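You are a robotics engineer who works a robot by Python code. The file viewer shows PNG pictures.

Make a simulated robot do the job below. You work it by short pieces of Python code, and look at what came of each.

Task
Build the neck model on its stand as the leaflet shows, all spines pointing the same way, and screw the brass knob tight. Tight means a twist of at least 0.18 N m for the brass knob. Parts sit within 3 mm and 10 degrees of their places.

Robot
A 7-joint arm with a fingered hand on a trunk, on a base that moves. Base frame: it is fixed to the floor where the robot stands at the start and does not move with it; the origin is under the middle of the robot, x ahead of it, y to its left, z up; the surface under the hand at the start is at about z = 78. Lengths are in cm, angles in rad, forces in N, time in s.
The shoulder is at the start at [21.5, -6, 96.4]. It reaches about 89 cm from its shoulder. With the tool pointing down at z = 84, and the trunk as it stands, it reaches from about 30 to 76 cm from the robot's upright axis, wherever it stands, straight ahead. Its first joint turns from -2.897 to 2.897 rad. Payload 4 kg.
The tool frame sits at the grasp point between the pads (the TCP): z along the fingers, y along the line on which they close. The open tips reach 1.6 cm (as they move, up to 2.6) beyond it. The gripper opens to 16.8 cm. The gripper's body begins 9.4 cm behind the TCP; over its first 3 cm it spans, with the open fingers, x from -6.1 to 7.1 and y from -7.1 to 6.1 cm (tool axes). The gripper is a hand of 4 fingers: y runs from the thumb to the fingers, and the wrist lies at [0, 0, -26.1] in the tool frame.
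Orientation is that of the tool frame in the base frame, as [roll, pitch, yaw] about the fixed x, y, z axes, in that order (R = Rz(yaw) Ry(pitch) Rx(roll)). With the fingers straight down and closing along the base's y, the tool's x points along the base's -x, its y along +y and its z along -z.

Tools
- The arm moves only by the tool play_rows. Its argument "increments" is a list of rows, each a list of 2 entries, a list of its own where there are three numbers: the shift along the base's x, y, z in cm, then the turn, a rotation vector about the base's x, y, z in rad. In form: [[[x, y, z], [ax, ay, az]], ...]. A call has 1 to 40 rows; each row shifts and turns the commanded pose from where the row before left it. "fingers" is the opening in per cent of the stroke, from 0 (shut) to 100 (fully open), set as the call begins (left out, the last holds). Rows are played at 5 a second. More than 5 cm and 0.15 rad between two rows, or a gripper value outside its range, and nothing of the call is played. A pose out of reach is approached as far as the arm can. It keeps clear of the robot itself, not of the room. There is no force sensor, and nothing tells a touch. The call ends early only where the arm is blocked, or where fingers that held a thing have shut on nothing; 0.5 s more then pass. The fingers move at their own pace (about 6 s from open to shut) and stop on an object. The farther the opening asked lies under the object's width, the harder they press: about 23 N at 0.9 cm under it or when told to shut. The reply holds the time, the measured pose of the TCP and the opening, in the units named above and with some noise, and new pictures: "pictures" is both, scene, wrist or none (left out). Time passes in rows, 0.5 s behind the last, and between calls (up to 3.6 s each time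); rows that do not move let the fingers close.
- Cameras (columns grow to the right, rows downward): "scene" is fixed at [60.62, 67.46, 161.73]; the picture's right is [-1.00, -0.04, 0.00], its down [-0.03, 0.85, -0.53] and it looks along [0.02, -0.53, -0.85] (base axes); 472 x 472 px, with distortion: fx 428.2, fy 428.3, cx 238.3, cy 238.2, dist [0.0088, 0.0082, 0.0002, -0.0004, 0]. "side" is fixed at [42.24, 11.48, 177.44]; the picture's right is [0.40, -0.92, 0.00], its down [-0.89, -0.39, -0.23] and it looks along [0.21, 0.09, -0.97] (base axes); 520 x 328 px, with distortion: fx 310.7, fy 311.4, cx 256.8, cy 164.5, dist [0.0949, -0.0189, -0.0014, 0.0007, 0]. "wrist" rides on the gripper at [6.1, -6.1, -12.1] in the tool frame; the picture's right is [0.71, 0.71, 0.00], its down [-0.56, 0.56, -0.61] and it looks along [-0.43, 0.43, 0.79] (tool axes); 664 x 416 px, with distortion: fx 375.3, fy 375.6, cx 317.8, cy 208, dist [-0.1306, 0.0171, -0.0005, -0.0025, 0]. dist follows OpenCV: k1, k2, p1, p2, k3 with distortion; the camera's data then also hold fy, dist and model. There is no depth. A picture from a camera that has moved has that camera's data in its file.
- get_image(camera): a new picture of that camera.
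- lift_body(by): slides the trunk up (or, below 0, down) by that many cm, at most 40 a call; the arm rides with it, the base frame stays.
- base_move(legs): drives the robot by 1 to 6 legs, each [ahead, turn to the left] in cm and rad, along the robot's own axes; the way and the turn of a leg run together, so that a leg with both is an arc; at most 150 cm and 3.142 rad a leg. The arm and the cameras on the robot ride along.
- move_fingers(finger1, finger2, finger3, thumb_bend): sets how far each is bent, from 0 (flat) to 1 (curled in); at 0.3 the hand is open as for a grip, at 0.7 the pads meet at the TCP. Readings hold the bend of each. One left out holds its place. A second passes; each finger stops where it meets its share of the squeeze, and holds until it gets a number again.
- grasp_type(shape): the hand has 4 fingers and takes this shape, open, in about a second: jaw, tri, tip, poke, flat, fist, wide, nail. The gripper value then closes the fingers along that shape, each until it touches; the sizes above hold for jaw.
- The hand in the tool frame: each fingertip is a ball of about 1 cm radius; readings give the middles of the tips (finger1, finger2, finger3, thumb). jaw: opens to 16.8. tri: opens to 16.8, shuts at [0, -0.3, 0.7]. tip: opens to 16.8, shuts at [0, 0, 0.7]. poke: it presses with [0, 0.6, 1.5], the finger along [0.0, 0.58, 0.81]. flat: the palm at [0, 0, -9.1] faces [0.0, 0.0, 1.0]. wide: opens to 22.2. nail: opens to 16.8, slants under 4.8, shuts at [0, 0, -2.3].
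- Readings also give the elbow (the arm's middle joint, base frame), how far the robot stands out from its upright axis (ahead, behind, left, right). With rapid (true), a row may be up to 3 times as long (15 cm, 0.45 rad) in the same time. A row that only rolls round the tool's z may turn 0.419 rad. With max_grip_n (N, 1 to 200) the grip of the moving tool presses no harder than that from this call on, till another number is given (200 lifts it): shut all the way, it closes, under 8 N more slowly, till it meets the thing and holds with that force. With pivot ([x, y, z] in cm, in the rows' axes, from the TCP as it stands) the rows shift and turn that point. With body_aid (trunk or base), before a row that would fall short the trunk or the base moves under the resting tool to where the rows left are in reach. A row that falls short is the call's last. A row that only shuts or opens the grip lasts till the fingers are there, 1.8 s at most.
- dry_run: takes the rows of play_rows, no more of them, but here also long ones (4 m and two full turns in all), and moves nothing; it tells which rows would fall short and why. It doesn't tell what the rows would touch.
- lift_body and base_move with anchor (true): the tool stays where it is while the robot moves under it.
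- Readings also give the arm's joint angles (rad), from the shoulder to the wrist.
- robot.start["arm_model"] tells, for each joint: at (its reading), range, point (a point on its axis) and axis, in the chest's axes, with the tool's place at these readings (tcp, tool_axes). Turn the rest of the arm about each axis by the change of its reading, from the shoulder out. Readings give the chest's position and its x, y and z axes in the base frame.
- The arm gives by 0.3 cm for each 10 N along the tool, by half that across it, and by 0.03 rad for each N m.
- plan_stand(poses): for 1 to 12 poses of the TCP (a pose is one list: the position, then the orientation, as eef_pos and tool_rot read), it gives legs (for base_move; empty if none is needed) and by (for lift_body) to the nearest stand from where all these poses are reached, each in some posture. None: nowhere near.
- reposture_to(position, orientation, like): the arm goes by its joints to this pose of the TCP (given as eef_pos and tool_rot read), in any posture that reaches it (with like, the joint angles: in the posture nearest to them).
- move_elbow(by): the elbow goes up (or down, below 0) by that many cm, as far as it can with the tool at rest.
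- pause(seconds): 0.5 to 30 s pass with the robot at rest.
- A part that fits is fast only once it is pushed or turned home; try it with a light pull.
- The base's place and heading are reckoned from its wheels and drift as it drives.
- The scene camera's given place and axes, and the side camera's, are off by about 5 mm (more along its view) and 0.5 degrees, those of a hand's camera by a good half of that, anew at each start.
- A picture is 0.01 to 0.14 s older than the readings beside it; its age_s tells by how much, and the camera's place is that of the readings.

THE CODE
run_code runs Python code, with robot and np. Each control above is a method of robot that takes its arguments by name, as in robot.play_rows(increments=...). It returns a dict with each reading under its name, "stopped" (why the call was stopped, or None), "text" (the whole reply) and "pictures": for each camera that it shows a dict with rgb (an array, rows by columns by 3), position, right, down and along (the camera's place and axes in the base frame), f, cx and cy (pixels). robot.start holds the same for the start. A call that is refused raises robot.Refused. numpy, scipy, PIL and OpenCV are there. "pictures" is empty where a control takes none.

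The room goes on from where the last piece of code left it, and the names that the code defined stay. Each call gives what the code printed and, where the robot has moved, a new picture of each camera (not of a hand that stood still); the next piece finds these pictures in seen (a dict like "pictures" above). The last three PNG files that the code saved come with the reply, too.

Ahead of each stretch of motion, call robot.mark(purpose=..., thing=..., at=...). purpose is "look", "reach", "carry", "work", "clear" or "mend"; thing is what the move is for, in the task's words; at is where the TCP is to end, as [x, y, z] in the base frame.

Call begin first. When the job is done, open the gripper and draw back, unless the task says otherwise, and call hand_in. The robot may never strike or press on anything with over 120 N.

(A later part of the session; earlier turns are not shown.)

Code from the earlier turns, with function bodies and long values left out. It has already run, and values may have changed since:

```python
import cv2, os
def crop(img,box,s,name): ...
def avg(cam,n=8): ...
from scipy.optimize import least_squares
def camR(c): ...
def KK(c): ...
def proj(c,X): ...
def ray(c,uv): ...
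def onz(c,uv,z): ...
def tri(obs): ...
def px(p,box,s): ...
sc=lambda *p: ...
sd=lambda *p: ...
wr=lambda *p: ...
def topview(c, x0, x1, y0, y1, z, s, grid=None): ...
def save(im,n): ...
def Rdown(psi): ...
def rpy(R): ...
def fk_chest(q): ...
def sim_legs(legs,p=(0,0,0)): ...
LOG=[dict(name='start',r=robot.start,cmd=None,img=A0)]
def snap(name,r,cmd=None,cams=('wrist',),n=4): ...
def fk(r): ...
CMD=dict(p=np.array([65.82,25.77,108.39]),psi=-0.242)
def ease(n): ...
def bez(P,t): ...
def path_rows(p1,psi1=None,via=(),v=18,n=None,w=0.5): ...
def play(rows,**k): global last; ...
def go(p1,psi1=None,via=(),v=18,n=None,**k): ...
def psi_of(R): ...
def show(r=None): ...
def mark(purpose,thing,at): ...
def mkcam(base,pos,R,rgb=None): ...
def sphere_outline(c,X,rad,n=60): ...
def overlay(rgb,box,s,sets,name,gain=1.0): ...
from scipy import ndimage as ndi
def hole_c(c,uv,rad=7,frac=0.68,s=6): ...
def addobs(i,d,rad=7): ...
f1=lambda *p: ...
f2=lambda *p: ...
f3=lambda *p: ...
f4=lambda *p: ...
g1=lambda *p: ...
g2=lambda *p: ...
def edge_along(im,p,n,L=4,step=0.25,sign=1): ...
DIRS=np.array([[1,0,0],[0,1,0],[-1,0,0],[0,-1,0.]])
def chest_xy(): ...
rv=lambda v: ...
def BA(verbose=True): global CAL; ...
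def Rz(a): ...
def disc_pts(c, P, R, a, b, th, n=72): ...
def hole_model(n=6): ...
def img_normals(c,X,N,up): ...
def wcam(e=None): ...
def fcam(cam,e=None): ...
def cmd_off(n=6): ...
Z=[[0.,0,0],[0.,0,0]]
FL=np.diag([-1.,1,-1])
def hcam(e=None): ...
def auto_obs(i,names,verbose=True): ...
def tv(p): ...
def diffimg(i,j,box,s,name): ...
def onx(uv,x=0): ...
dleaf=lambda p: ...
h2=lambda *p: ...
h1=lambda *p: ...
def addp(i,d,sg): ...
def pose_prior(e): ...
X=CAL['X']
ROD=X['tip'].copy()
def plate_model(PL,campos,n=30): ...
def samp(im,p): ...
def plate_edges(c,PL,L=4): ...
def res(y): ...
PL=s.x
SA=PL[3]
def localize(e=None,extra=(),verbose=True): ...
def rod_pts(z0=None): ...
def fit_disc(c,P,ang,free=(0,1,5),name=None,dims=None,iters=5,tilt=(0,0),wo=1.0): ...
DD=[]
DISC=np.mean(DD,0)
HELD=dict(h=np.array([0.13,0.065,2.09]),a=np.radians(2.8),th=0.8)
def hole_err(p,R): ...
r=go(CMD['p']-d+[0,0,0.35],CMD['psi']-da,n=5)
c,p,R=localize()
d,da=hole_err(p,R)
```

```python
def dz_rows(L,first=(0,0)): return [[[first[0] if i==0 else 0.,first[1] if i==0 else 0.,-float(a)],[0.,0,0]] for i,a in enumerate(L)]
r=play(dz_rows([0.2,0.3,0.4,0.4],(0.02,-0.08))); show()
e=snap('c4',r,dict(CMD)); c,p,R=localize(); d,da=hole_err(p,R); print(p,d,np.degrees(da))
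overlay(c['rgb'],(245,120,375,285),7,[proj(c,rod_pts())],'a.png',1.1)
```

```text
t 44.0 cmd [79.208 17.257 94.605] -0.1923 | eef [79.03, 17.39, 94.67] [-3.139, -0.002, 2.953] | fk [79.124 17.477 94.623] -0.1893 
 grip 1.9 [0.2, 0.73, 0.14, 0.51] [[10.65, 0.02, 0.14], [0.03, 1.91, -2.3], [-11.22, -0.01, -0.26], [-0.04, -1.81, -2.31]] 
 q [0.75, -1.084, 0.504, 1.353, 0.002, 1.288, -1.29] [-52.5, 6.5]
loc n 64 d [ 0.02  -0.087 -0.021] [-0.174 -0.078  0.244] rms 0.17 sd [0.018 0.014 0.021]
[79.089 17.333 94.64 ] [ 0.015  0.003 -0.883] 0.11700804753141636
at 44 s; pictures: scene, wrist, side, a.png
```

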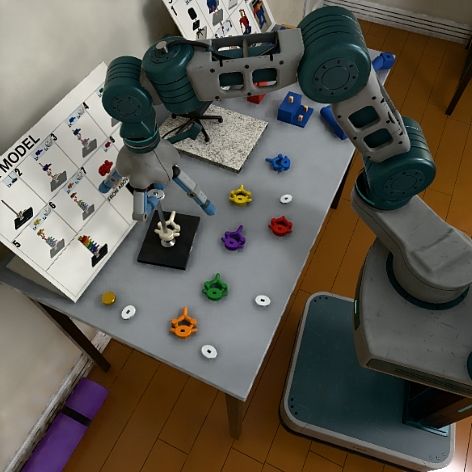

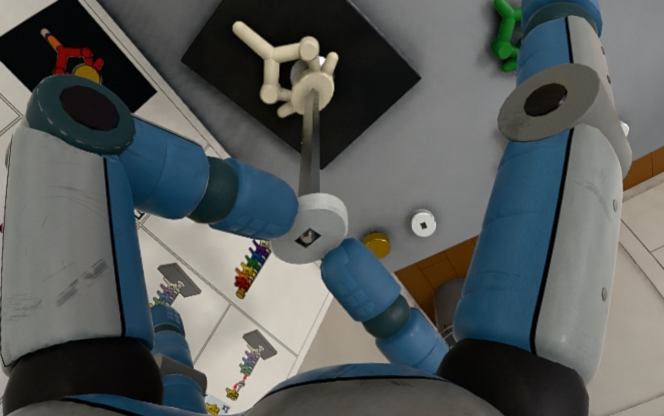

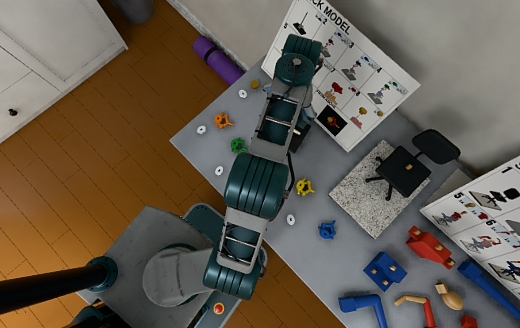

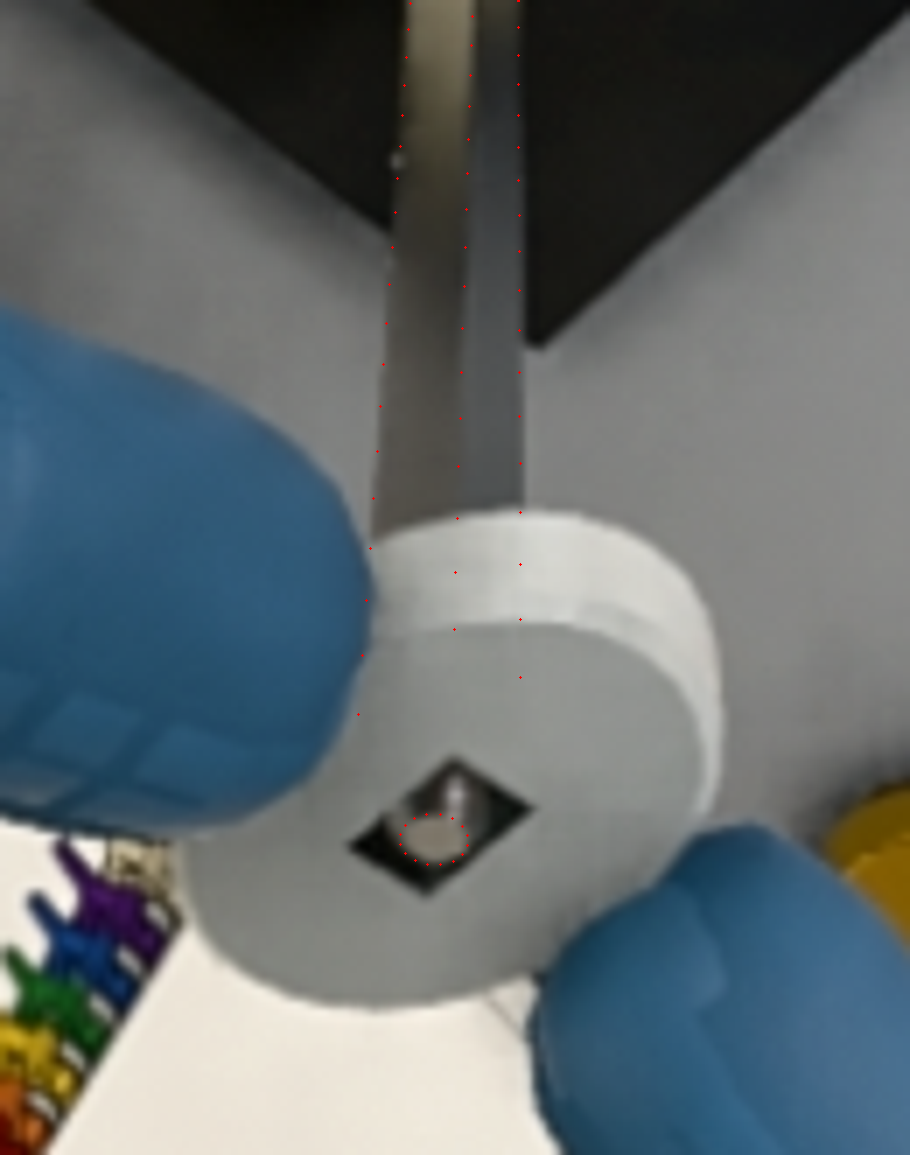

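```python
mark('carry','first white disc',[79.1,17.35,88.6])
r=play(dz_rows([0.4,0.5,0.7,1.1,1.3,1.1,0.7,0.25],(0.03,0.0))); show()
e=snap('c5',r,dict(CMD)); c,p,R=localize(); d,da=hole_err(p,R); print(p,d,np.degrees(da))
overlay(c['rgb'],(200,100,420,400),4,[proj(c,rod_pts())],'a.png',1.1)
```

```text
t 46.1 cmd [79.238 17.257 88.555] -0.1923 | eef [79.23, 17.24, 88.59] [-3.139, -0.002, 2.953] | fk [79.235 17.514 88.589] -0.1882 
 grip 1.9 [0.2, 0.73, 0.14, 0.51] [[10.65, 0.02, 0.14], [0.03, 1.91, -2.3], [-11.22, -0.01, -0.26], [-0.04, -1.81, -2.31]] 
 q [0.775, -1.114, 0.583, 1.443, 0.002, 1.117, -1.286] [-52.5, 6.5]
loc n 45 d [-0.043 -0.091 -0.004] [-0.089  0.019  0.121] rms 0.2 sd [0.023 0.01  0.015]
[79.159 17.282 88.588] [ 0.085 -0.048 -6.936] 0.14058179412526947
at 46 s; pictures: scene, wrist, side, a.png
```

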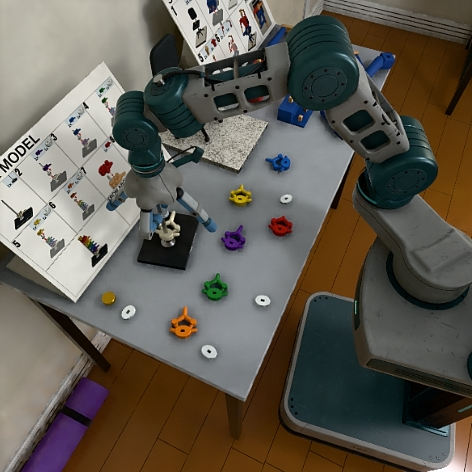

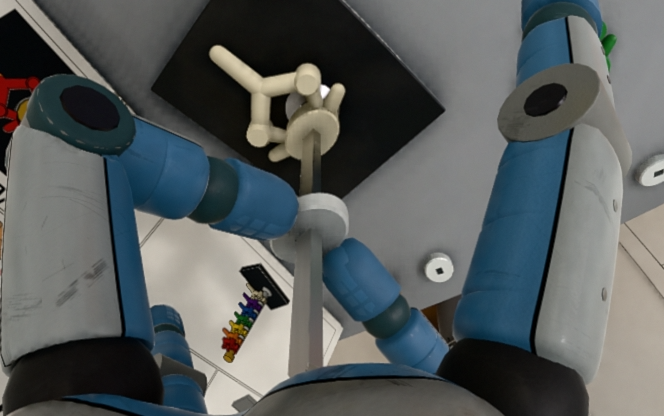

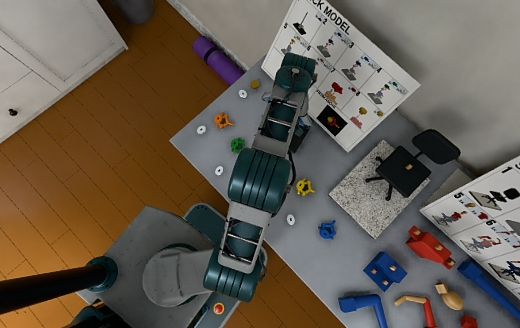

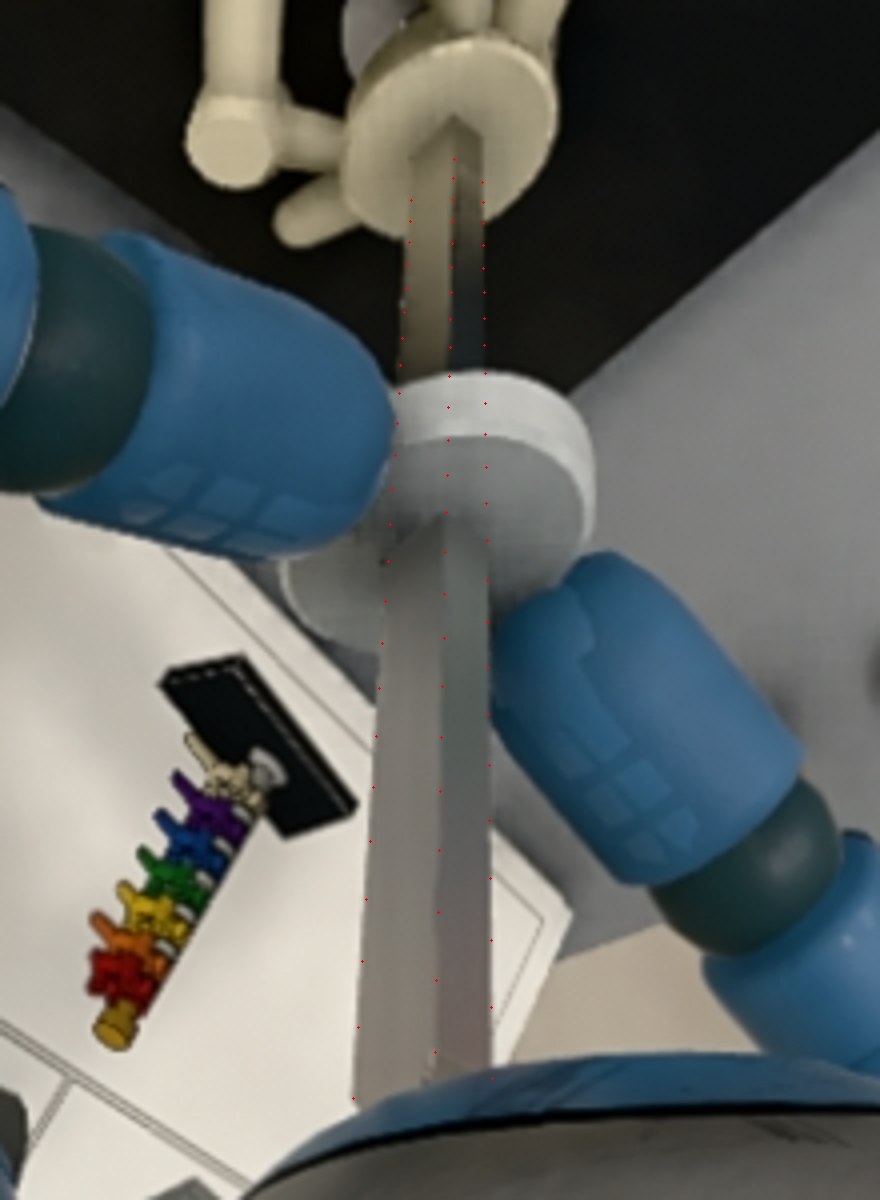

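```python
VN=['a','b','h','tx0','ty0','tx1','ty1','tz','tr','px','py','pr','pz0','pz1','ly0','ly1','lz','lr','sz','sr','hx','hy']
VP=dict(a=1.6,b=1.2,h=1.5,tx0=1.3,ty0=-0.25,tx1=2.5,ty1=-0.6,tz=-0.7,tr=0.33,px=2.0,py=-2.0,pr=0.58,pz0=-1.5,pz1=0.3,ly0=-2.1,ly1=-3.5,lz=-0.7,lr=0.43,sz=-0.9,sr=0.38,hx=0.42,hy=0.27)
HUE=dict(purple=(275,25),blue=(214,14),green=(128,25),yellow=(50,12),orange=(27,12),red=(2,14))
def vmask(c,k):
    hsv=cv2.cvtColor(c['rgb'].astype(np.float32)/255,cv2.COLOR_RGB2HSV); h0,dh=HUE[k]
    return (abs((hsv[...,0]-h0+180)%360-180)<dh)&(hsv[...,1]>(0.45 if k!='blue' else 0.78))&(hsv[...,2]>0.05),hsv
def ray_seg(o,d,A,B):
    u=B-A; w=A-o; up=u-(d@u)[:,None]*d; wp=w-(d@w)[:,None]*d
    t=np.clip(-(wp*up).sum(1)/((up*up).sum(1)+1e-12),0,1); return np.linalg.norm(wp+t[:,None]*up,axis=1)
def ray_cyl(o,d,cx,cy,a,b,z0,z1):
    z=np.linspace(z0,z1,12); t=(z[None,:]-o[2])/d[:,2:3]; x=o[0]+t*d[:,0:1]-cx; y=o[1]+t*d[:,1:2]-cy
    k=np.sqrt((x/a)**2+(y/b)**2)+1e-9; gx,gy=x/a/a/k,y/b/b/k; g=np.hypot(gx,gy)+1e-9
    sl=(gx*d[:,0:1]+gy*d[:,1:2])/g/d[:,2:3]
    return ((k-1)/g/np.sqrt(1+sl*sl)).min(1)
def vdist(o,d,V,sl):
    A=np.array; D=[ray_cyl(o,d,0,0,V['a'],V['b'],-V['h'],0),ray_seg(o,d,A([0,V['ly1'],V['lz']]),A([0,-sl,V['sz']]))-V['sr']]
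    for s in(1,-1):
        D+=[ray_seg(o,d,A([s*V['tx0'],V['ty0'],V['tz']]),A([s*V['tx1'],V['ty1'],V['tz']]))-V['tr'],ray_cyl(o,d,s*V['px'],V['py'],V['pr'],V['pr'],V['pz0'],V['pz1']),
            ray_seg(o,d,A([s*V['px'],V['ly0'],V['lz']]),A([0,V['ly1'],V['lz']]))-V['lr'],ray_seg(o,d,A([s*1.0,-0.7,V['lz']]),A([s*V['px'],V['py'],V['lz']]))-0.35]
    return np.min(D,0)
def vedges(c,k,P,ang):
    m,hsv=vmask(c,k); ctr=P+Rz(ang)@[0,-1.8,-0.5]; u=proj(c,ctr); rad=np.abs(proj(c,ctr+np.array([[5,0,0],[0,5,0],[-5,0,0],[0,-5,0]]))-u).max()*1.15
    yy,xx=np.mgrid[:m.shape[0],:m.shape[1]]; m&=np.hypot(xx-u[0],yy-u[1])<rad
    cs_,_=cv2.findContours(m.astype(np.uint8),cv2.RETR_EXTERNAL,cv2.CHAIN_APPROX_NONE); cs_=[a[:,0] for a in cs_ if len(a)>20]
    if not cs_: return np.zeros((0,2))
    p=np.vstack(cs_).astype(float); sm=ndi.gaussian_filter(m.astype(np.float32),1.5); n=-np.c_[samp(np.gradient(sm,axis=1),p),samp(np.gradient(sm,axis=0),p)]; n/=np.linalg.norm(n,axis=1)[:,None]+1e-9
    ch={'purple':1,'blue':0,'green':0,'yellow':2,'orange':2,'red':2}[k]
    q,g=edge_along(c['rgb'][...,ch],p+0.5*n,n,2,sign=-1); co=samp(c['rgb'],q+2.5*n)
    ok=(np.ptp(co,axis=1)<0.22*co.max(1))&(g>4)&(q[:,0]>3)&(q[:,1]>3)&(q[:,0]<m.shape[1]-4)&(q[:,1]<m.shape[0]-4)
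    return q[ok]
def vR(x): return rv([x[3],x[4],0])@Rz(x[5])
def vres(c,q,x,V):
    R=vR(x); o=(c['position']-x[:3])@R; return vdist(o,q@R,V,x[6])*c['f']/np.linalg.norm(o)
def vhole(c,x,V,L):
    U,NH=hole_model(6); R=vR(x); Hh=x[:3]+(U*[V['hx'],V['hy'],0])@R.T; im=c['rgb'].astype(np.float32).max(2)
    p,n=img_normals(c,Hh,NH@R.T,R[:,2]); L=min(L,0.22*c['f']/np.linalg.norm(x[:3]-c['position'])); bg=np.median(samp(im,p+2.5*n))
    q,g=edge_along(np.maximum(im,0.3*bg),p,n,L,sign=-1); return q,n,g>0.05*bg
def vhres(c,hq,x,V):
    U,NH=hole_model(6); q,n,ok=hq; return ((proj(c,x[:3]+(U*[V['hx'],V['hy'],0])@vR(x).T)-q)*n).sum(1)[ok]
def vshow(c,x,V,name,q=None):
    R=vR(x); ctr=x[:3]+R@[0,-2,-0.5]; m=proj(c,ctr); h=int(4.6*c['f']/np.linalg.norm(ctr-c['position'])); box=(int(m[0]-h),int(m[1]-h),int(m[0]+h),int(m[1]+h))
    g=np.linspace(-h,h,260); uv=np.stack(np.meshgrid(m[0]+g,m[1]+g),-1).reshape(-1,2); D=vdist((c['position']-x[:3])@R,ray(c,uv)@R,V,x[6]); U,_=hole_model(6)
    overlay(c['rgb'],box,450/h,[np.vstack([uv[abs(D)<0.006],proj(c,x[:3]+(U*[V['hx'],V['hy'],0])@R.T)]),q if q is not None else []],name,1.4)
def fit_vert(c,k,x,free=(0,1,5),name=None,hole=True,it=3):
    x=np.array(x,float); free=list(free); q=vedges(c,k,x[:3],x[5]); d=ray(c,q)
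    for j in range(it):
        hq=vhole(c,x,VP,3 if j<2 else 1.5)
        def res(y):
            z=x.copy(); z[free]=y; return np.r_[vres(c,d,z,VP),vhres(c,hq,z,VP)*(2 if hole and j else 0)]
        s=least_squares(res,x[free],loss='soft_l1' if j==0 else 'cauchy',f_scale=0.7); x[free]=s.x
    if name: vshow(c,x,VP,name,q)
    return x,np.median(abs(s.fun)),len(q)
C=CAL['C']; VX={}
for k,a,sl,vs in [('purple',-22,5.4,(0,9,4,5)),('green',-5,4.9,(0,1)),('yellow',0,4.7,(0,)),('orange',0,5.2,(0,1)),('red',-15,3.8,(0,)),('blue',85,5,('scene','side'))]:
    for v in vs:
        x,er,n=fit_vert(C[v],k,np.r_[X[k][:2],79.46,0,0,np.radians(a),sl],(0,1,5,6),'a.png' if v==4 else None,hole=v not in(9,'scene','side')); print(k,v,x,np.degrees(x[5]).round(1),er.round(2),n); VX[k,v]=x
```

```text
purple 0 [64.968 17.128 79.46   0.     0.    -0.39   5.339] -22.3 0.41 131
purple 9 [65.005 17.125 79.46   0.     0.    -0.368  5.459] -21.1 0.62 158
purple 4 [64.935 17.13  79.46   0.     0.    -0.376  6.977] -21.6 0.76 203
purple 5 [64.924 17.135 79.46   0.     0.    -0.363  5.435] -20.8 0.69 201
green 0 [67.789 29.667 79.46   0.     0.    -0.07   4.621] -4.0 0.34 103
green 1 [67.784 29.71  79.46   0.     0.    -0.088  4.694] -5.1 0.36 163
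yellow 0 [63.579  4.624 79.46   0.     0.    -0.064  4.606] -3.7 0.89 149
orange 0 [73.419 38.205 79.46   0.     0.     0.046  5.063] 2.6 0.43 94
orange 1 [73.405 38.206 79.46   0.     0.     0.051  5.062] 2.9 0.47 146
red 0 [54.011 12.794 79.46   0.     0.    -0.248  3.782] -14.2 0.41 142
blue scene [52.463 -7.704 79.46   0.     0.     1.267  4.957] 72.6 0.13 56
blue side [52.502 -7.786 79.46   0.     0.     1.291  4.942] 74.0 0.11 43
at 46 s; pictures: a.png
```

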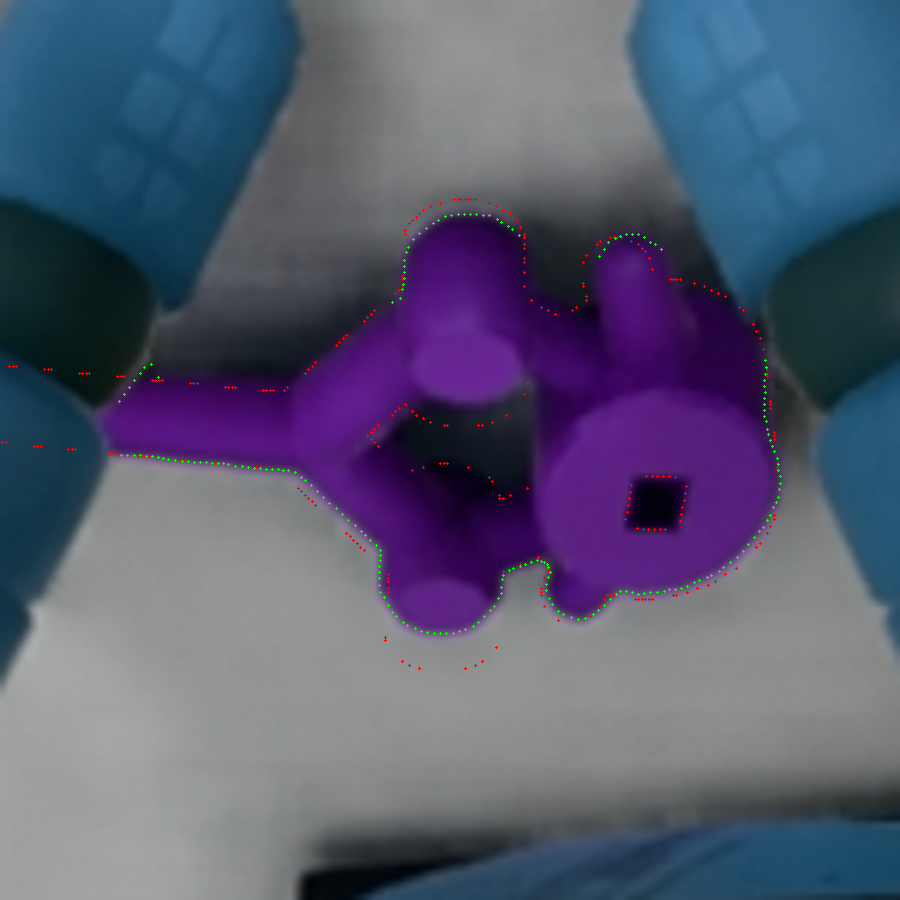

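```python
def fit_shape(items,names=('a','b','h','tx0','ty0','tx1','ty1','tz','tr','px','py','pr','pz0','pz1','ly0','ly1','lz','lr','sz','sr','hx','hy')):
    global VP
    V0=dict(VP); xs=[x.copy() for _,_,x in items]; ds=[ray(c,vedges(c,k,x[:3],x[5])) for c,k,x in items]; hq=[vhole(c,x,VP,2) for c,k,x in items]; m=len(names)
    def un(y):
        V=dict(V0); V.update({n:V0[n]+y[j] for j,n in enumerate(names)}); o=[]
        for j,x in enumerate(xs): z=x.copy(); z[[0,1,5,6]]+=y[m+4*j:m+4*j+4]; o.append(z)
        return V,o
    def res(y):
        V,o=un(y); return np.concatenate([y[:m]*2]+[np.r_[vres(it[0],d,z,V),vhres(it[0],h,z,V)*2] for it,d,z,h in zip(items,ds,o,hq)])
    s=least_squares(res,np.zeros(m+4*len(xs)),loss='soft_l1',f_scale=0.5,max_nfev=40); s=least_squares(res,s.x,loss='cauchy',f_scale=0.6,max_nfev=30)
    VP,o=un(s.x); print({k:round(float(v),3) for k,v in VP.items()},np.median(abs(s.fun))); return o
VP['pz1']=-0.05; VP['pz0']=-1.35
IT=[(C[v],k,VX[k,v]) for k,v in[('purple',0),('purple',5),('green',1),('orange',1),('yellow',0),('red',0)]]
o=fit_shape(IT)
for (c_,k,_),x in zip(IT,o): VX[k]=x; print(k,x,np.degrees(x[5]))
VX['blue']=(VX['blue','scene']+VX['blue','side'])/2; VX['blue'][:2]=X['blue'][:2]
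def pdist(P,V):
    def seg(A,B): A=np.array(A);B=np.array(B); t=np.clip((P-A)@(B-A)/((B-A)@(B-A)),0,1); return np.linalg.norm(P-A-t*(B-A))
    t=np.linspace(0,6.283,360)
    return dict(body=np.hypot(V['a']*np.cos(t)-P[0],V['b']*np.sin(t)-P[1]).min(),tp=seg([V['tx0'],V['ty0'],V['tz']],[V['tx1'],V['ty1'],V['tz']])-V['tr'],pil=np.hypot(P[0]-V['px'],P[1]-V['py'])-V['pr'],lam=seg([V['px'],V['ly0'],V['lz']],[0,V['ly1'],V['lz']])-V['lr'])
for yc in(-0.8,-1.0,-1.15,-1.3):
    out=[]
    for dv in([.7071,.7071],[.7071,-.7071],[1,0]):
        for rr in np.arange(5,1,-0.02):
            D=pdist(np.array([dv[0]*rr,yc+dv[1]*rr,-0.3]),VP)
            if min(D.values())<0.92: out.append((round(float(rr),2),{k:round(float(v),2) for k,v in D.items() if v<1.2})); break
    print(yc,out)
```

```text
{'a': 1.552, 'b': 1.154, 'h': 1.251, 'tx0': 1.377, 'ty0': 0.018, 'tx1': 2.459, 'ty1': -0.505, 'tz': -0.746, 'tr': 0.355, 'px': 1.891, 'py': -1.981, 'pr': 0.623, 'pz0': -1.328, 'pz1': -0.094, 'ly0': -2.227, 'ly1': -3.731, 'lz': -0.725, 'lr': 0.283, 'sz': -0.72, 'sr': 0.428, 'hx': 0.404, 'hy': 0.258} 0.24881486680004172
purple [64.962 17.116 79.46   0.     0.    -0.402  5.333] -23.010150621584184
purple [64.926 17.131 79.46   0.     0.    -0.4    5.32 ] -22.913427948363157
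green [67.786 29.706 79.46   0.     0.    -0.09   4.644] -5.155336878929527
orange [73.414 38.209 79.46   0.     0.     0.035  5.049] 2.002175985098599
yellow [63.579  4.633 79.46   0.     0.    -0.097  4.536] -5.554889519193183
red [54.005 12.776 79.46   0.     0.    -0.253 -0.956] -14.503712537188422
-0.8 [(2.84, {'body': 0.91, 'tp': 1.06}), (3.62, {'pil': 0.91, 'lam': 1.09}), (3.6, {'tp': 0.9})]
-1.0 [(2.96, {'body': 0.91, 'tp': 1.0}), (3.42, {'pil': 0.91, 'lam': 1.05}), (3.54, {'tp': 0.91})]
-1.15 [(3.04, {'body': 0.9, 'tp': 0.94}), (3.26, {'pil': 0.91, 'lam': 1.01}), (3.46, {'tp': 0.92, 'pil': 1.15})]
-1.3 [(3.14, {'body': 0.92, 'tp': 0.91}), (3.1, {'pil': 0.92, 'lam': 0.97}), (3.34, {'tp': 0.91, 'pil': 0.98})]
at 46 s; pictures: none, as the robot has not moved
```

```python
VX['red'][6]=3.8; VP.update(h=1.5,lr=0.38,ly1=-3.6,ly0=-2.15)
def rounded(W,rad=4.0):
    W=[np.array(w,float) for w in W]; out=[W[0]]
    for a,b,c_ in zip(W[:-2],W[1:-1],W[2:]):
        r1=min(rad,np.linalg.norm(a-b)*.5); r2=min(rad,np.linalg.norm(c_-b)*.5)
        p=b+(a-b)/np.linalg.norm(a-b)*r1; q=b+(c_-b)/np.linalg.norm(c_-b)*r2
        out+=[bez([p,b,q],t) for t in np.linspace(0,1,30)]
    return np.array(out+[W[-1]])
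def route(W,psi1,n,rad=4.0,turn=(0.,1.),R1=None):
    D=rounded([CMD['p']]+list(W),rad); s=np.r_[0,np.cumsum(np.linalg.norm(np.diff(D,axis=0),axis=1)+1e-9)]
    t=np.linspace(0,1,n+1); tm=(t[1:]+t[:-1])/2; vel=np.sin(np.pi/2*np.clip(np.minimum(tm,1-tm)/0.3,0,1)); e=np.r_[0,np.cumsum(vel)]/vel.sum()
    Q=np.array([np.interp(e*s[-1],s,D[:,i]) for i in range(3)]).T
    u=np.clip((t-turn[0])/(turn[1]-turn[0]),0,1); A=CMD['psi']+(psi1-CMD['psi'])*(0.5*u+0.5*(0.5-0.5*np.cos(np.pi*u)))
    rows=[[(Q[i+1]-Q[i]).tolist(),[0.,0.,float(A[i+1]-A[i])]] for i in range(n)]
    assert max(abs(np.diff(A)))<0.15,max(abs(np.diff(A))); assert np.linalg.norm(np.diff(Q,axis=0),axis=1).max()<5
    return rows,Q,A
def hand_pts(shape,op):
    P=[]
    for j,d in enumerate(DIRS):
        rr=op/2+1
        if shape=='nail' and j in(0,2): K=[(4.7,-9),(8.6,-5),(12.5,-1.2),(10.6,0.2)]
        elif shape=='nail' and op<4.8: K=[(4.7,-9),(7.5,-4.6),(rr,-2.1)]
        else: K=[(4.7,-9),(4.2+rr*0.45,-3.8),(rr,0.9)]
        for a,b in zip(K[:-1],K[1:]):
            for t in np.linspace(0,1,7): P.append(d*(a[0]+(b[0]-a[0])*t)+[0,0,a[1]+(b[1]-a[1])*t])
    P+=[np.array([7.5,-7.5,-12.]),np.array([6.1,-6.1,-11.])]
    return np.array(P)
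def clearance(Q,A,shape,op0,op1,extra=None):
    m=[99,99]; n=len(Q)-1
    for t in np.linspace(0,n,4*n+1):
        p=np.array([np.interp(t,np.arange(n+1),Q[:,i]) for i in range(3)]); a=np.interp(t,np.arange(n+1),A)
        op=op0+np.clip(op1-op0,-3.2*t/5,3.2*t/5); H_=hand_pts(shape,op)
        if extra is not None: H_=np.vstack([H_,extra])
        P=p+H_@Rdown(a).T
        d=np.hypot(np.linalg.norm(P[:,:2]-ROD[:2],axis=1),np.maximum(P[:,2]-ROD[2],0))-1.1-0.4
        m=[min(m[0],d.min()),min(m[1],dleaf(P).min()-1.1)]
    return np.round(m,2)
def vgrasp(x,side=-45): return x[:3]+Rz(x[5])@[0,-1.28,0], x[5]+np.radians(side)
g,ps=vgrasp(VX['purple']); print(g,np.degrees(ps))
p0=CMD['p']
rows,Q,A=route([[p0[0],p0[1],101],[g[0],g[1],101],[g[0],g[1],83.2]],ps,19,rad=5,turn=(0.2,0.9)); cl=clearance(Q,A,'jaw',16.8,5.9); print(cl); assert min(cl)>0.8
mark('clear','first white disc',[p0[0],p0[1],100])
r=robot.grasp_type(shape='jaw'); print(r['stopped'],r['fingertips'])
mark('reach','purple vertebra',[g[0],g[1],79.8])
r=play(rows,fingers=35); show()
e=snap('p1',r,dict(CMD),('wrist','scene','side')); c=wcam()
x,er,n=fit_vert(c,'purple',VX['purple'],(0,1,5,6),'a.png'); print(x,np.degrees(x[5]),er,n,pose_prior(e)[0])
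```

```text
[64.428 15.952 79.46 ] -67.91342794836315
[3.15 4.07]
None [[9.35, -0.02, 0.72], [0.02, 9.0, 0.78], [-9.4, -0.06, 0.69], [-0.01, -9.07, 0.76]]
t 51.2 cmd [64.428 15.952 83.2  ] -1.1853 | eef [64.35, 15.96, 83.15] [-3.136, -0.004, 1.962] | fk [64.398 16.157 83.173] -1.1815 
 grip 5.91 [0.56, 0.56, 0.56, 0.56] [[3.85, -0.02, 0.66], [-0.07, 3.85, 0.74], [-3.94, 0.06, 0.78], [-0.03, -3.92, 0.72]] 
 q [1.044, -1.424, 0.333, 2.058, -0.003, 0.754, -0.248] [-52.5, 6.5]
[64.955 17.142 79.46   0.     0.    -0.394  4.857] -22.587030139759722 0.49053487595164363 289 [64.371 16.013 83.135]
at 51 s; pictures: scene, wrist, side, a.png
```

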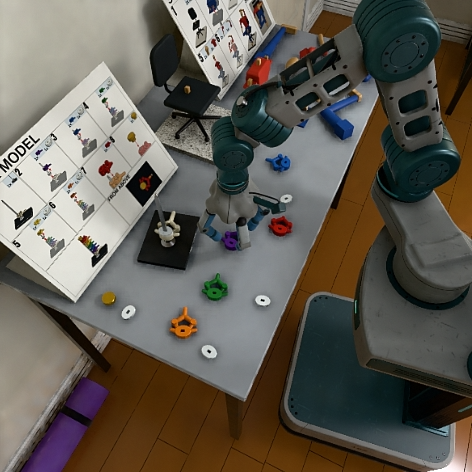

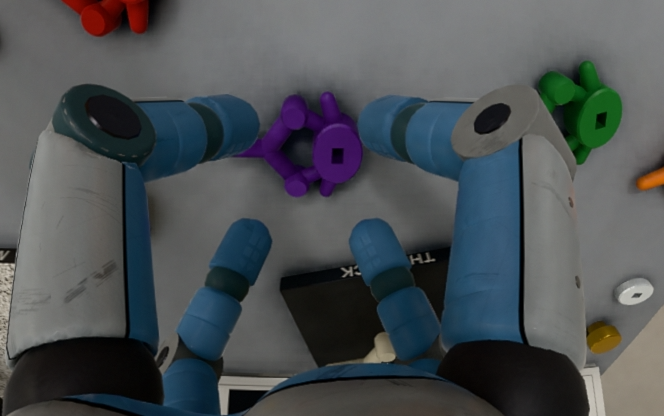

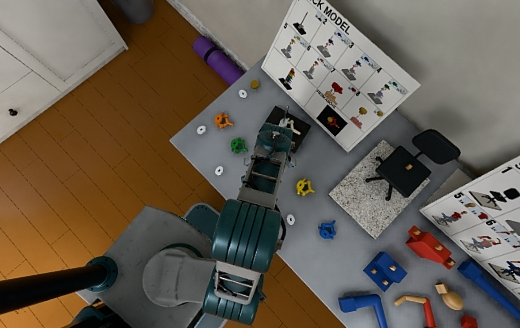

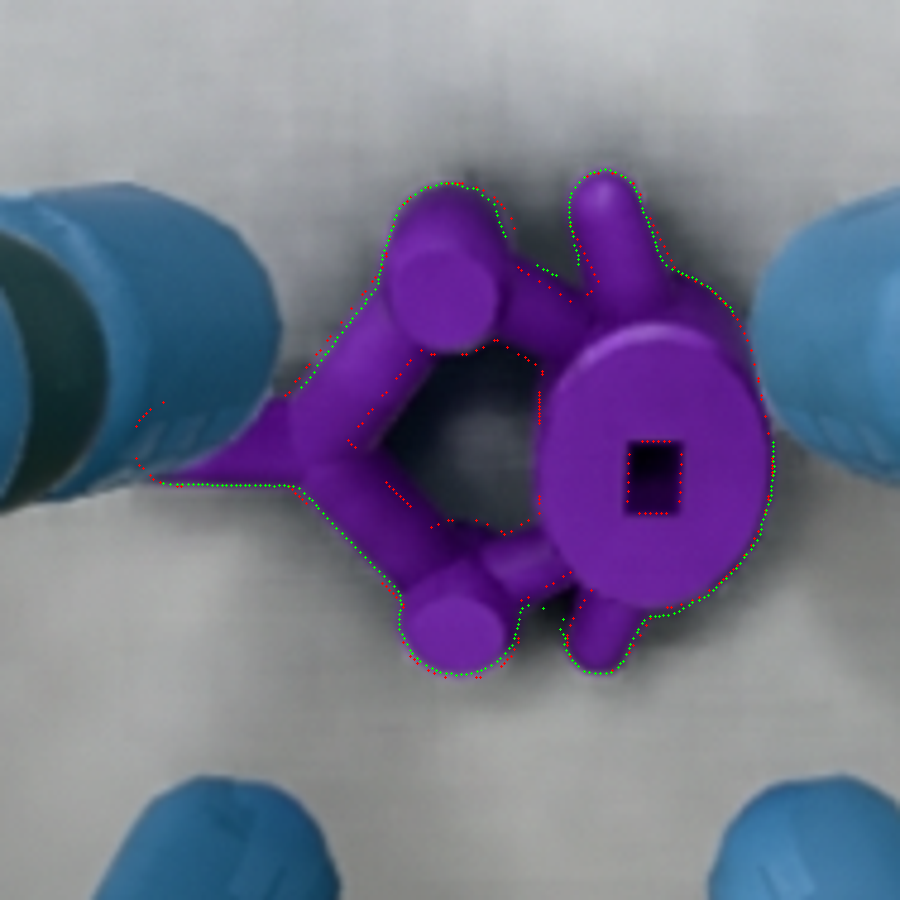

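```python
def stackview(name,levels=(),e=None):
    cs=fcam('scene',e); t=np.linspace(0,2*np.pi,24,endpoint=False)
    S=[proj(cs,np.c_[1.6*np.cos(t),1.2*np.sin(t),0*t]@Rz(SA).T+[ROD[0],ROD[1],z]) for z in levels]
    overlay(cs['rgb'],(130,180,205,275),10,S+[proj(cs,np.array([X[k] for k in('s1','s2','s3','s4','tip')]))],name)
stackview('b.png',[83.6])
x[6]=5.33; VX['purple']=x; g,ps=vgrasp(x); p,R=pose_prior(e)
r=go(CMD['p']+np.r_[g[:2],79.86]-p,CMD['psi']+ps-psi_of(R),n=5); show()
e=snap('p2',r,dict(CMD)); c=wcam(); x,er,n=fit_vert(c,'purple',VX['purple'],(0,1,5,6),'c.png'); print(x,np.degrees(x[5]),er,n,pose_prior(e)[0]); i_p2=len(LOG)-1; xp2=x
assert np.linalg.norm(x[:2]-VX['purple'][:2])<0.25 and n>100
r=play([Z],fingers=0,max_grip_n=7); show()
e=snap('p3',r,dict(CMD)); c=wcam(); x,er,n=fit_vert(c,'purple',x,(0,1,5),'a.png'); print(x,np.degrees(x[5]),er,n,pose_prior(e)[0])
```

```text
t 52.6 cmd [64.52  15.9   79.925] -1.1847 | eef [64.56, 15.83, 79.81] [-3.136, -0.004, 1.962] | fk [64.523 16.014 79.878] -1.1796 
 grip 5.91 [0.56, 0.56, 0.56, 0.56] [[3.85, -0.02, 0.66], [-0.07, 3.85, 0.74], [-3.94, 0.06, 0.78], [-0.03, -3.92, 0.72]] 
 q [1.037, -1.412, 0.421, 2.072, -0.003, 0.653, -0.255] [-52.5, 6.5]
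[64.98  17.205 79.46   0.     0.    -0.396  5.325] -22.700919280382262 0.48667712880491476 278 [64.575 15.862 79.851]
t 53.9 cmd [64.52  15.9   79.925] -1.1847 | eef [64.56, 15.84, 79.81] [-3.136, -0.004, 1.962] | fk [64.513 16.009 79.878] -1.1797 
 grip 4.26 [0.6, 0.61, 0.61, 0.6] [[3.01, 0.0, 0.56], [-0.03, 2.9, 0.74], [-2.82, -0.01, 0.55], [0.09, -2.94, 0.62]] 
 q [1.037, -1.412, 0.421, 2.072, -0.003, 0.653, -0.255] [-52.5, 6.5]
[65.075 17.085 79.46   0.     0.    -0.392  5.325] -22.456985165625195 0.31042759448139834 153 [64.574 15.868 79.855]
at 54 s; pictures: scene, wrist, side, b.png, c.png, a.png
```

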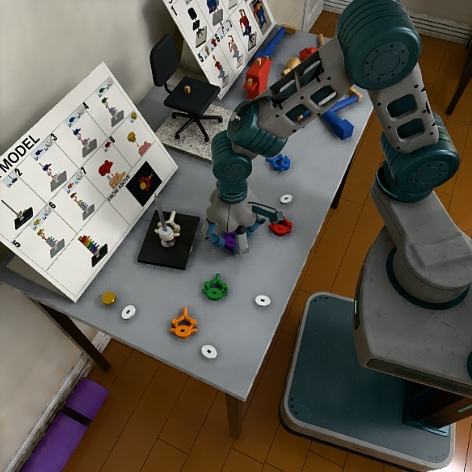

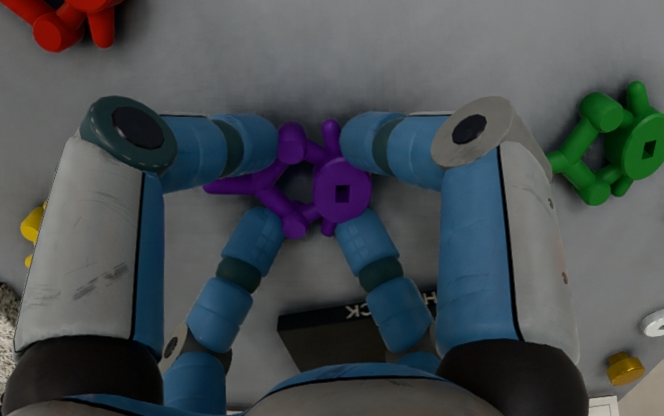

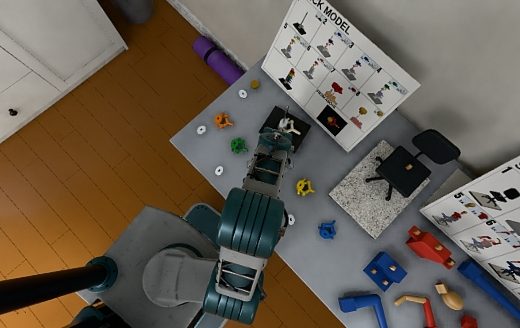

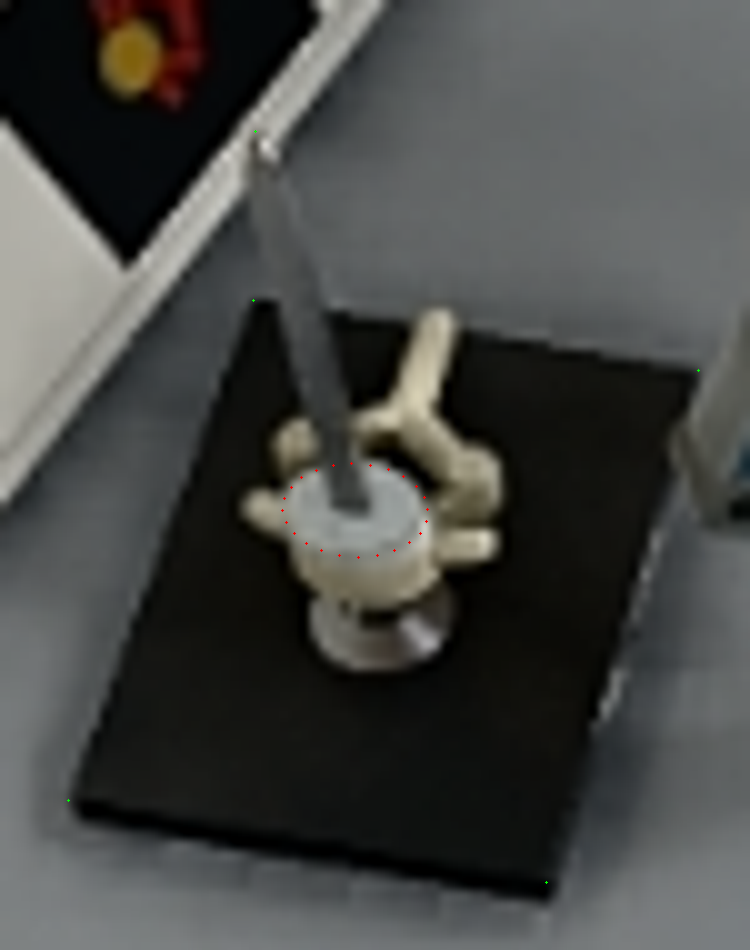

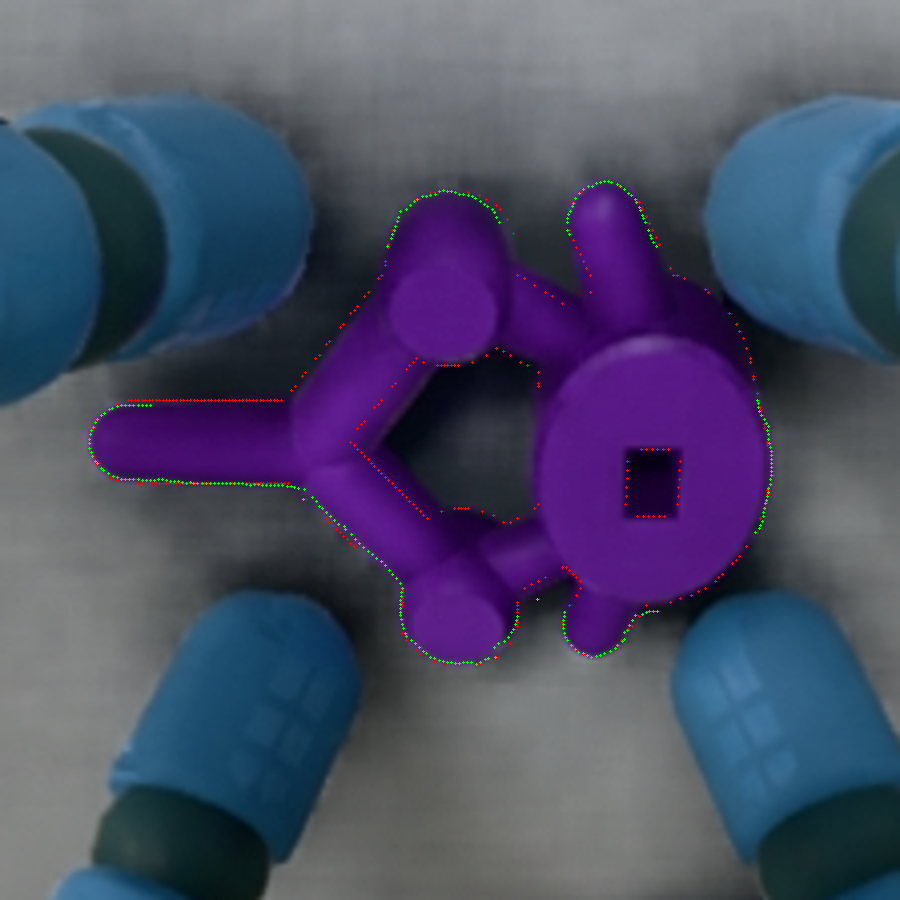

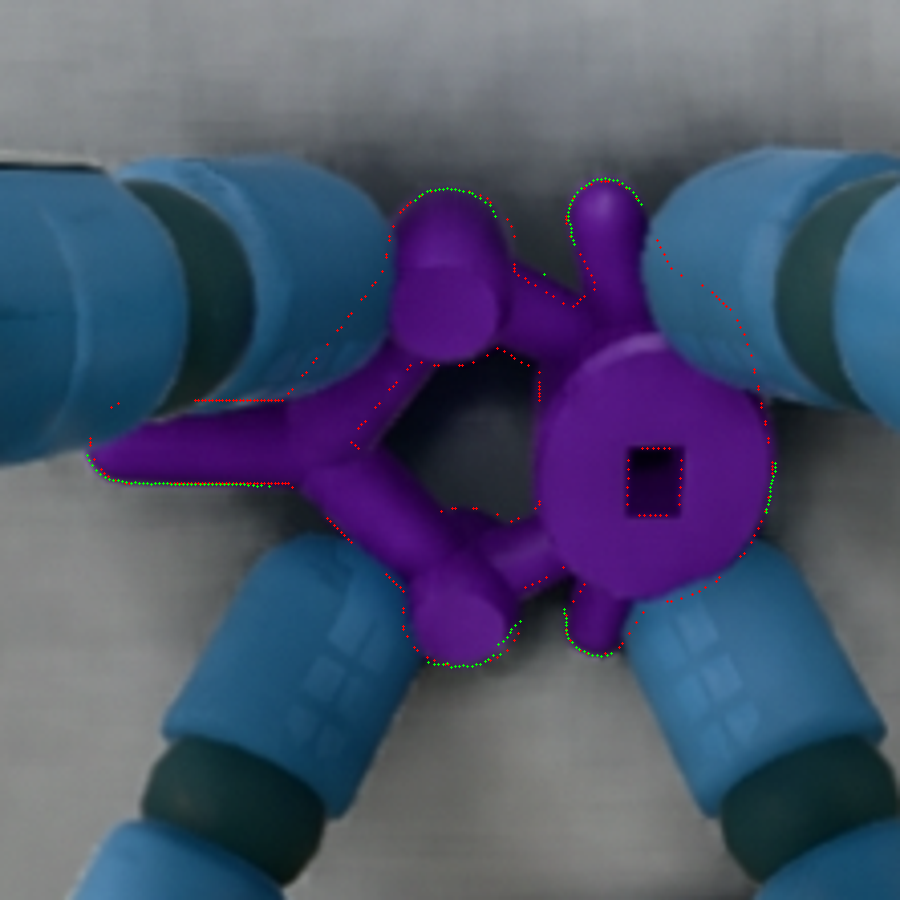

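```python
i_p3=len(LOG)-1
o=fit_shape([(wcam(LOG[i_p2]),'purple',xp2),(wcam(LOG[i_p2-1]),'purple',VX['purple']),(C[5],'purple',VX['purple',5]),(C[1],'green',VX['green']),(C[0],'yellow',VX['yellow'])],names=('a','b','tx0','ty0','tx1','ty1','tz','tr','px','py','pr','pz0','pz1','ly0','ly1','lz','lr','sz','sr','hx','hy'))
def vinhand(k,x0=None,free=(0,1,2,3,4,5),name=None,e=None):
    if x0 is None: x0=np.r_[-0.92,0.92,-0.4,0,0,np.radians(45),VX[k][6]]
    x,er,n=fit_vert(hcam(e),k,x0,free,name); print('in hand',x[:3],np.degrees(x[3:6]),round(er,2),n); return x
xa=vinhand('purple',free=(0,1,5)); xb=vinhand('purple',xa)
mark('carry','purple vertebra',[79.0,16.1,88.5])
r=go(CMD['p']+[0,0,2.2],n=3); show(); e=snap('p4',r,dict(CMD))
xc=vinhand('purple',xa,free=(0,1,5)); xd=vinhand('purple',xa,name='a.png')
diffimg(-2,-1,(150,80,460,300),4,'b.png')
```

```text
{'a': 1.583, 'b': 1.183, 'h': 1.5, 'tx0': 1.346, 'ty0': -0.068, 'tx1': 2.464, 'ty1': -0.497, 'tz': -0.75, 'tr': 0.352, 'px': 1.862, 'py': -1.988, 'pr': 0.615, 'pz0': -1.376, 'pz1': -0.123, 'ly0': -2.222, 'ly1': -3.65, 'lz': -0.686, 'lr': 0.261, 'sz': -0.754, 'sr': 0.409, 'hx': 0.417, 'hy': 0.267} 0.23381557508267004
in hand [-0.924  0.926 -0.4  ] [ 0.     0.    45.459] 0.43 153
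in hand [-0.959  0.889 -0.338] [-0.004 -1.267 44.874] 0.22 153
t 55.0 cmd [64.52  15.9   82.125] -1.1847 | eef [64.47, 15.82, 82.09] [-3.138, -0.004, 1.962] | fk [64.512 16.016 82.132] -1.1796 
 grip 4.26 [0.6, 0.61, 0.61, 0.6] [[3.01, 0.0, 0.56], [-0.03, 2.9, 0.74], [-2.82, -0.01, 0.55], [0.09, -2.94, 0.62]] 
 q [1.033, -1.408, 0.356, 2.07, -0.003, 0.717, -0.255] [-52.5, 6.5]
in hand [-0.922  0.921 -0.4  ] [ 0.     0.    45.529] 0.49 262
in hand [-0.954  0.895 -0.351] [-0.484 -0.801 45.017] 0.28 262
at 55 s; pictures: scene, wrist, side, a.png, b.png
```

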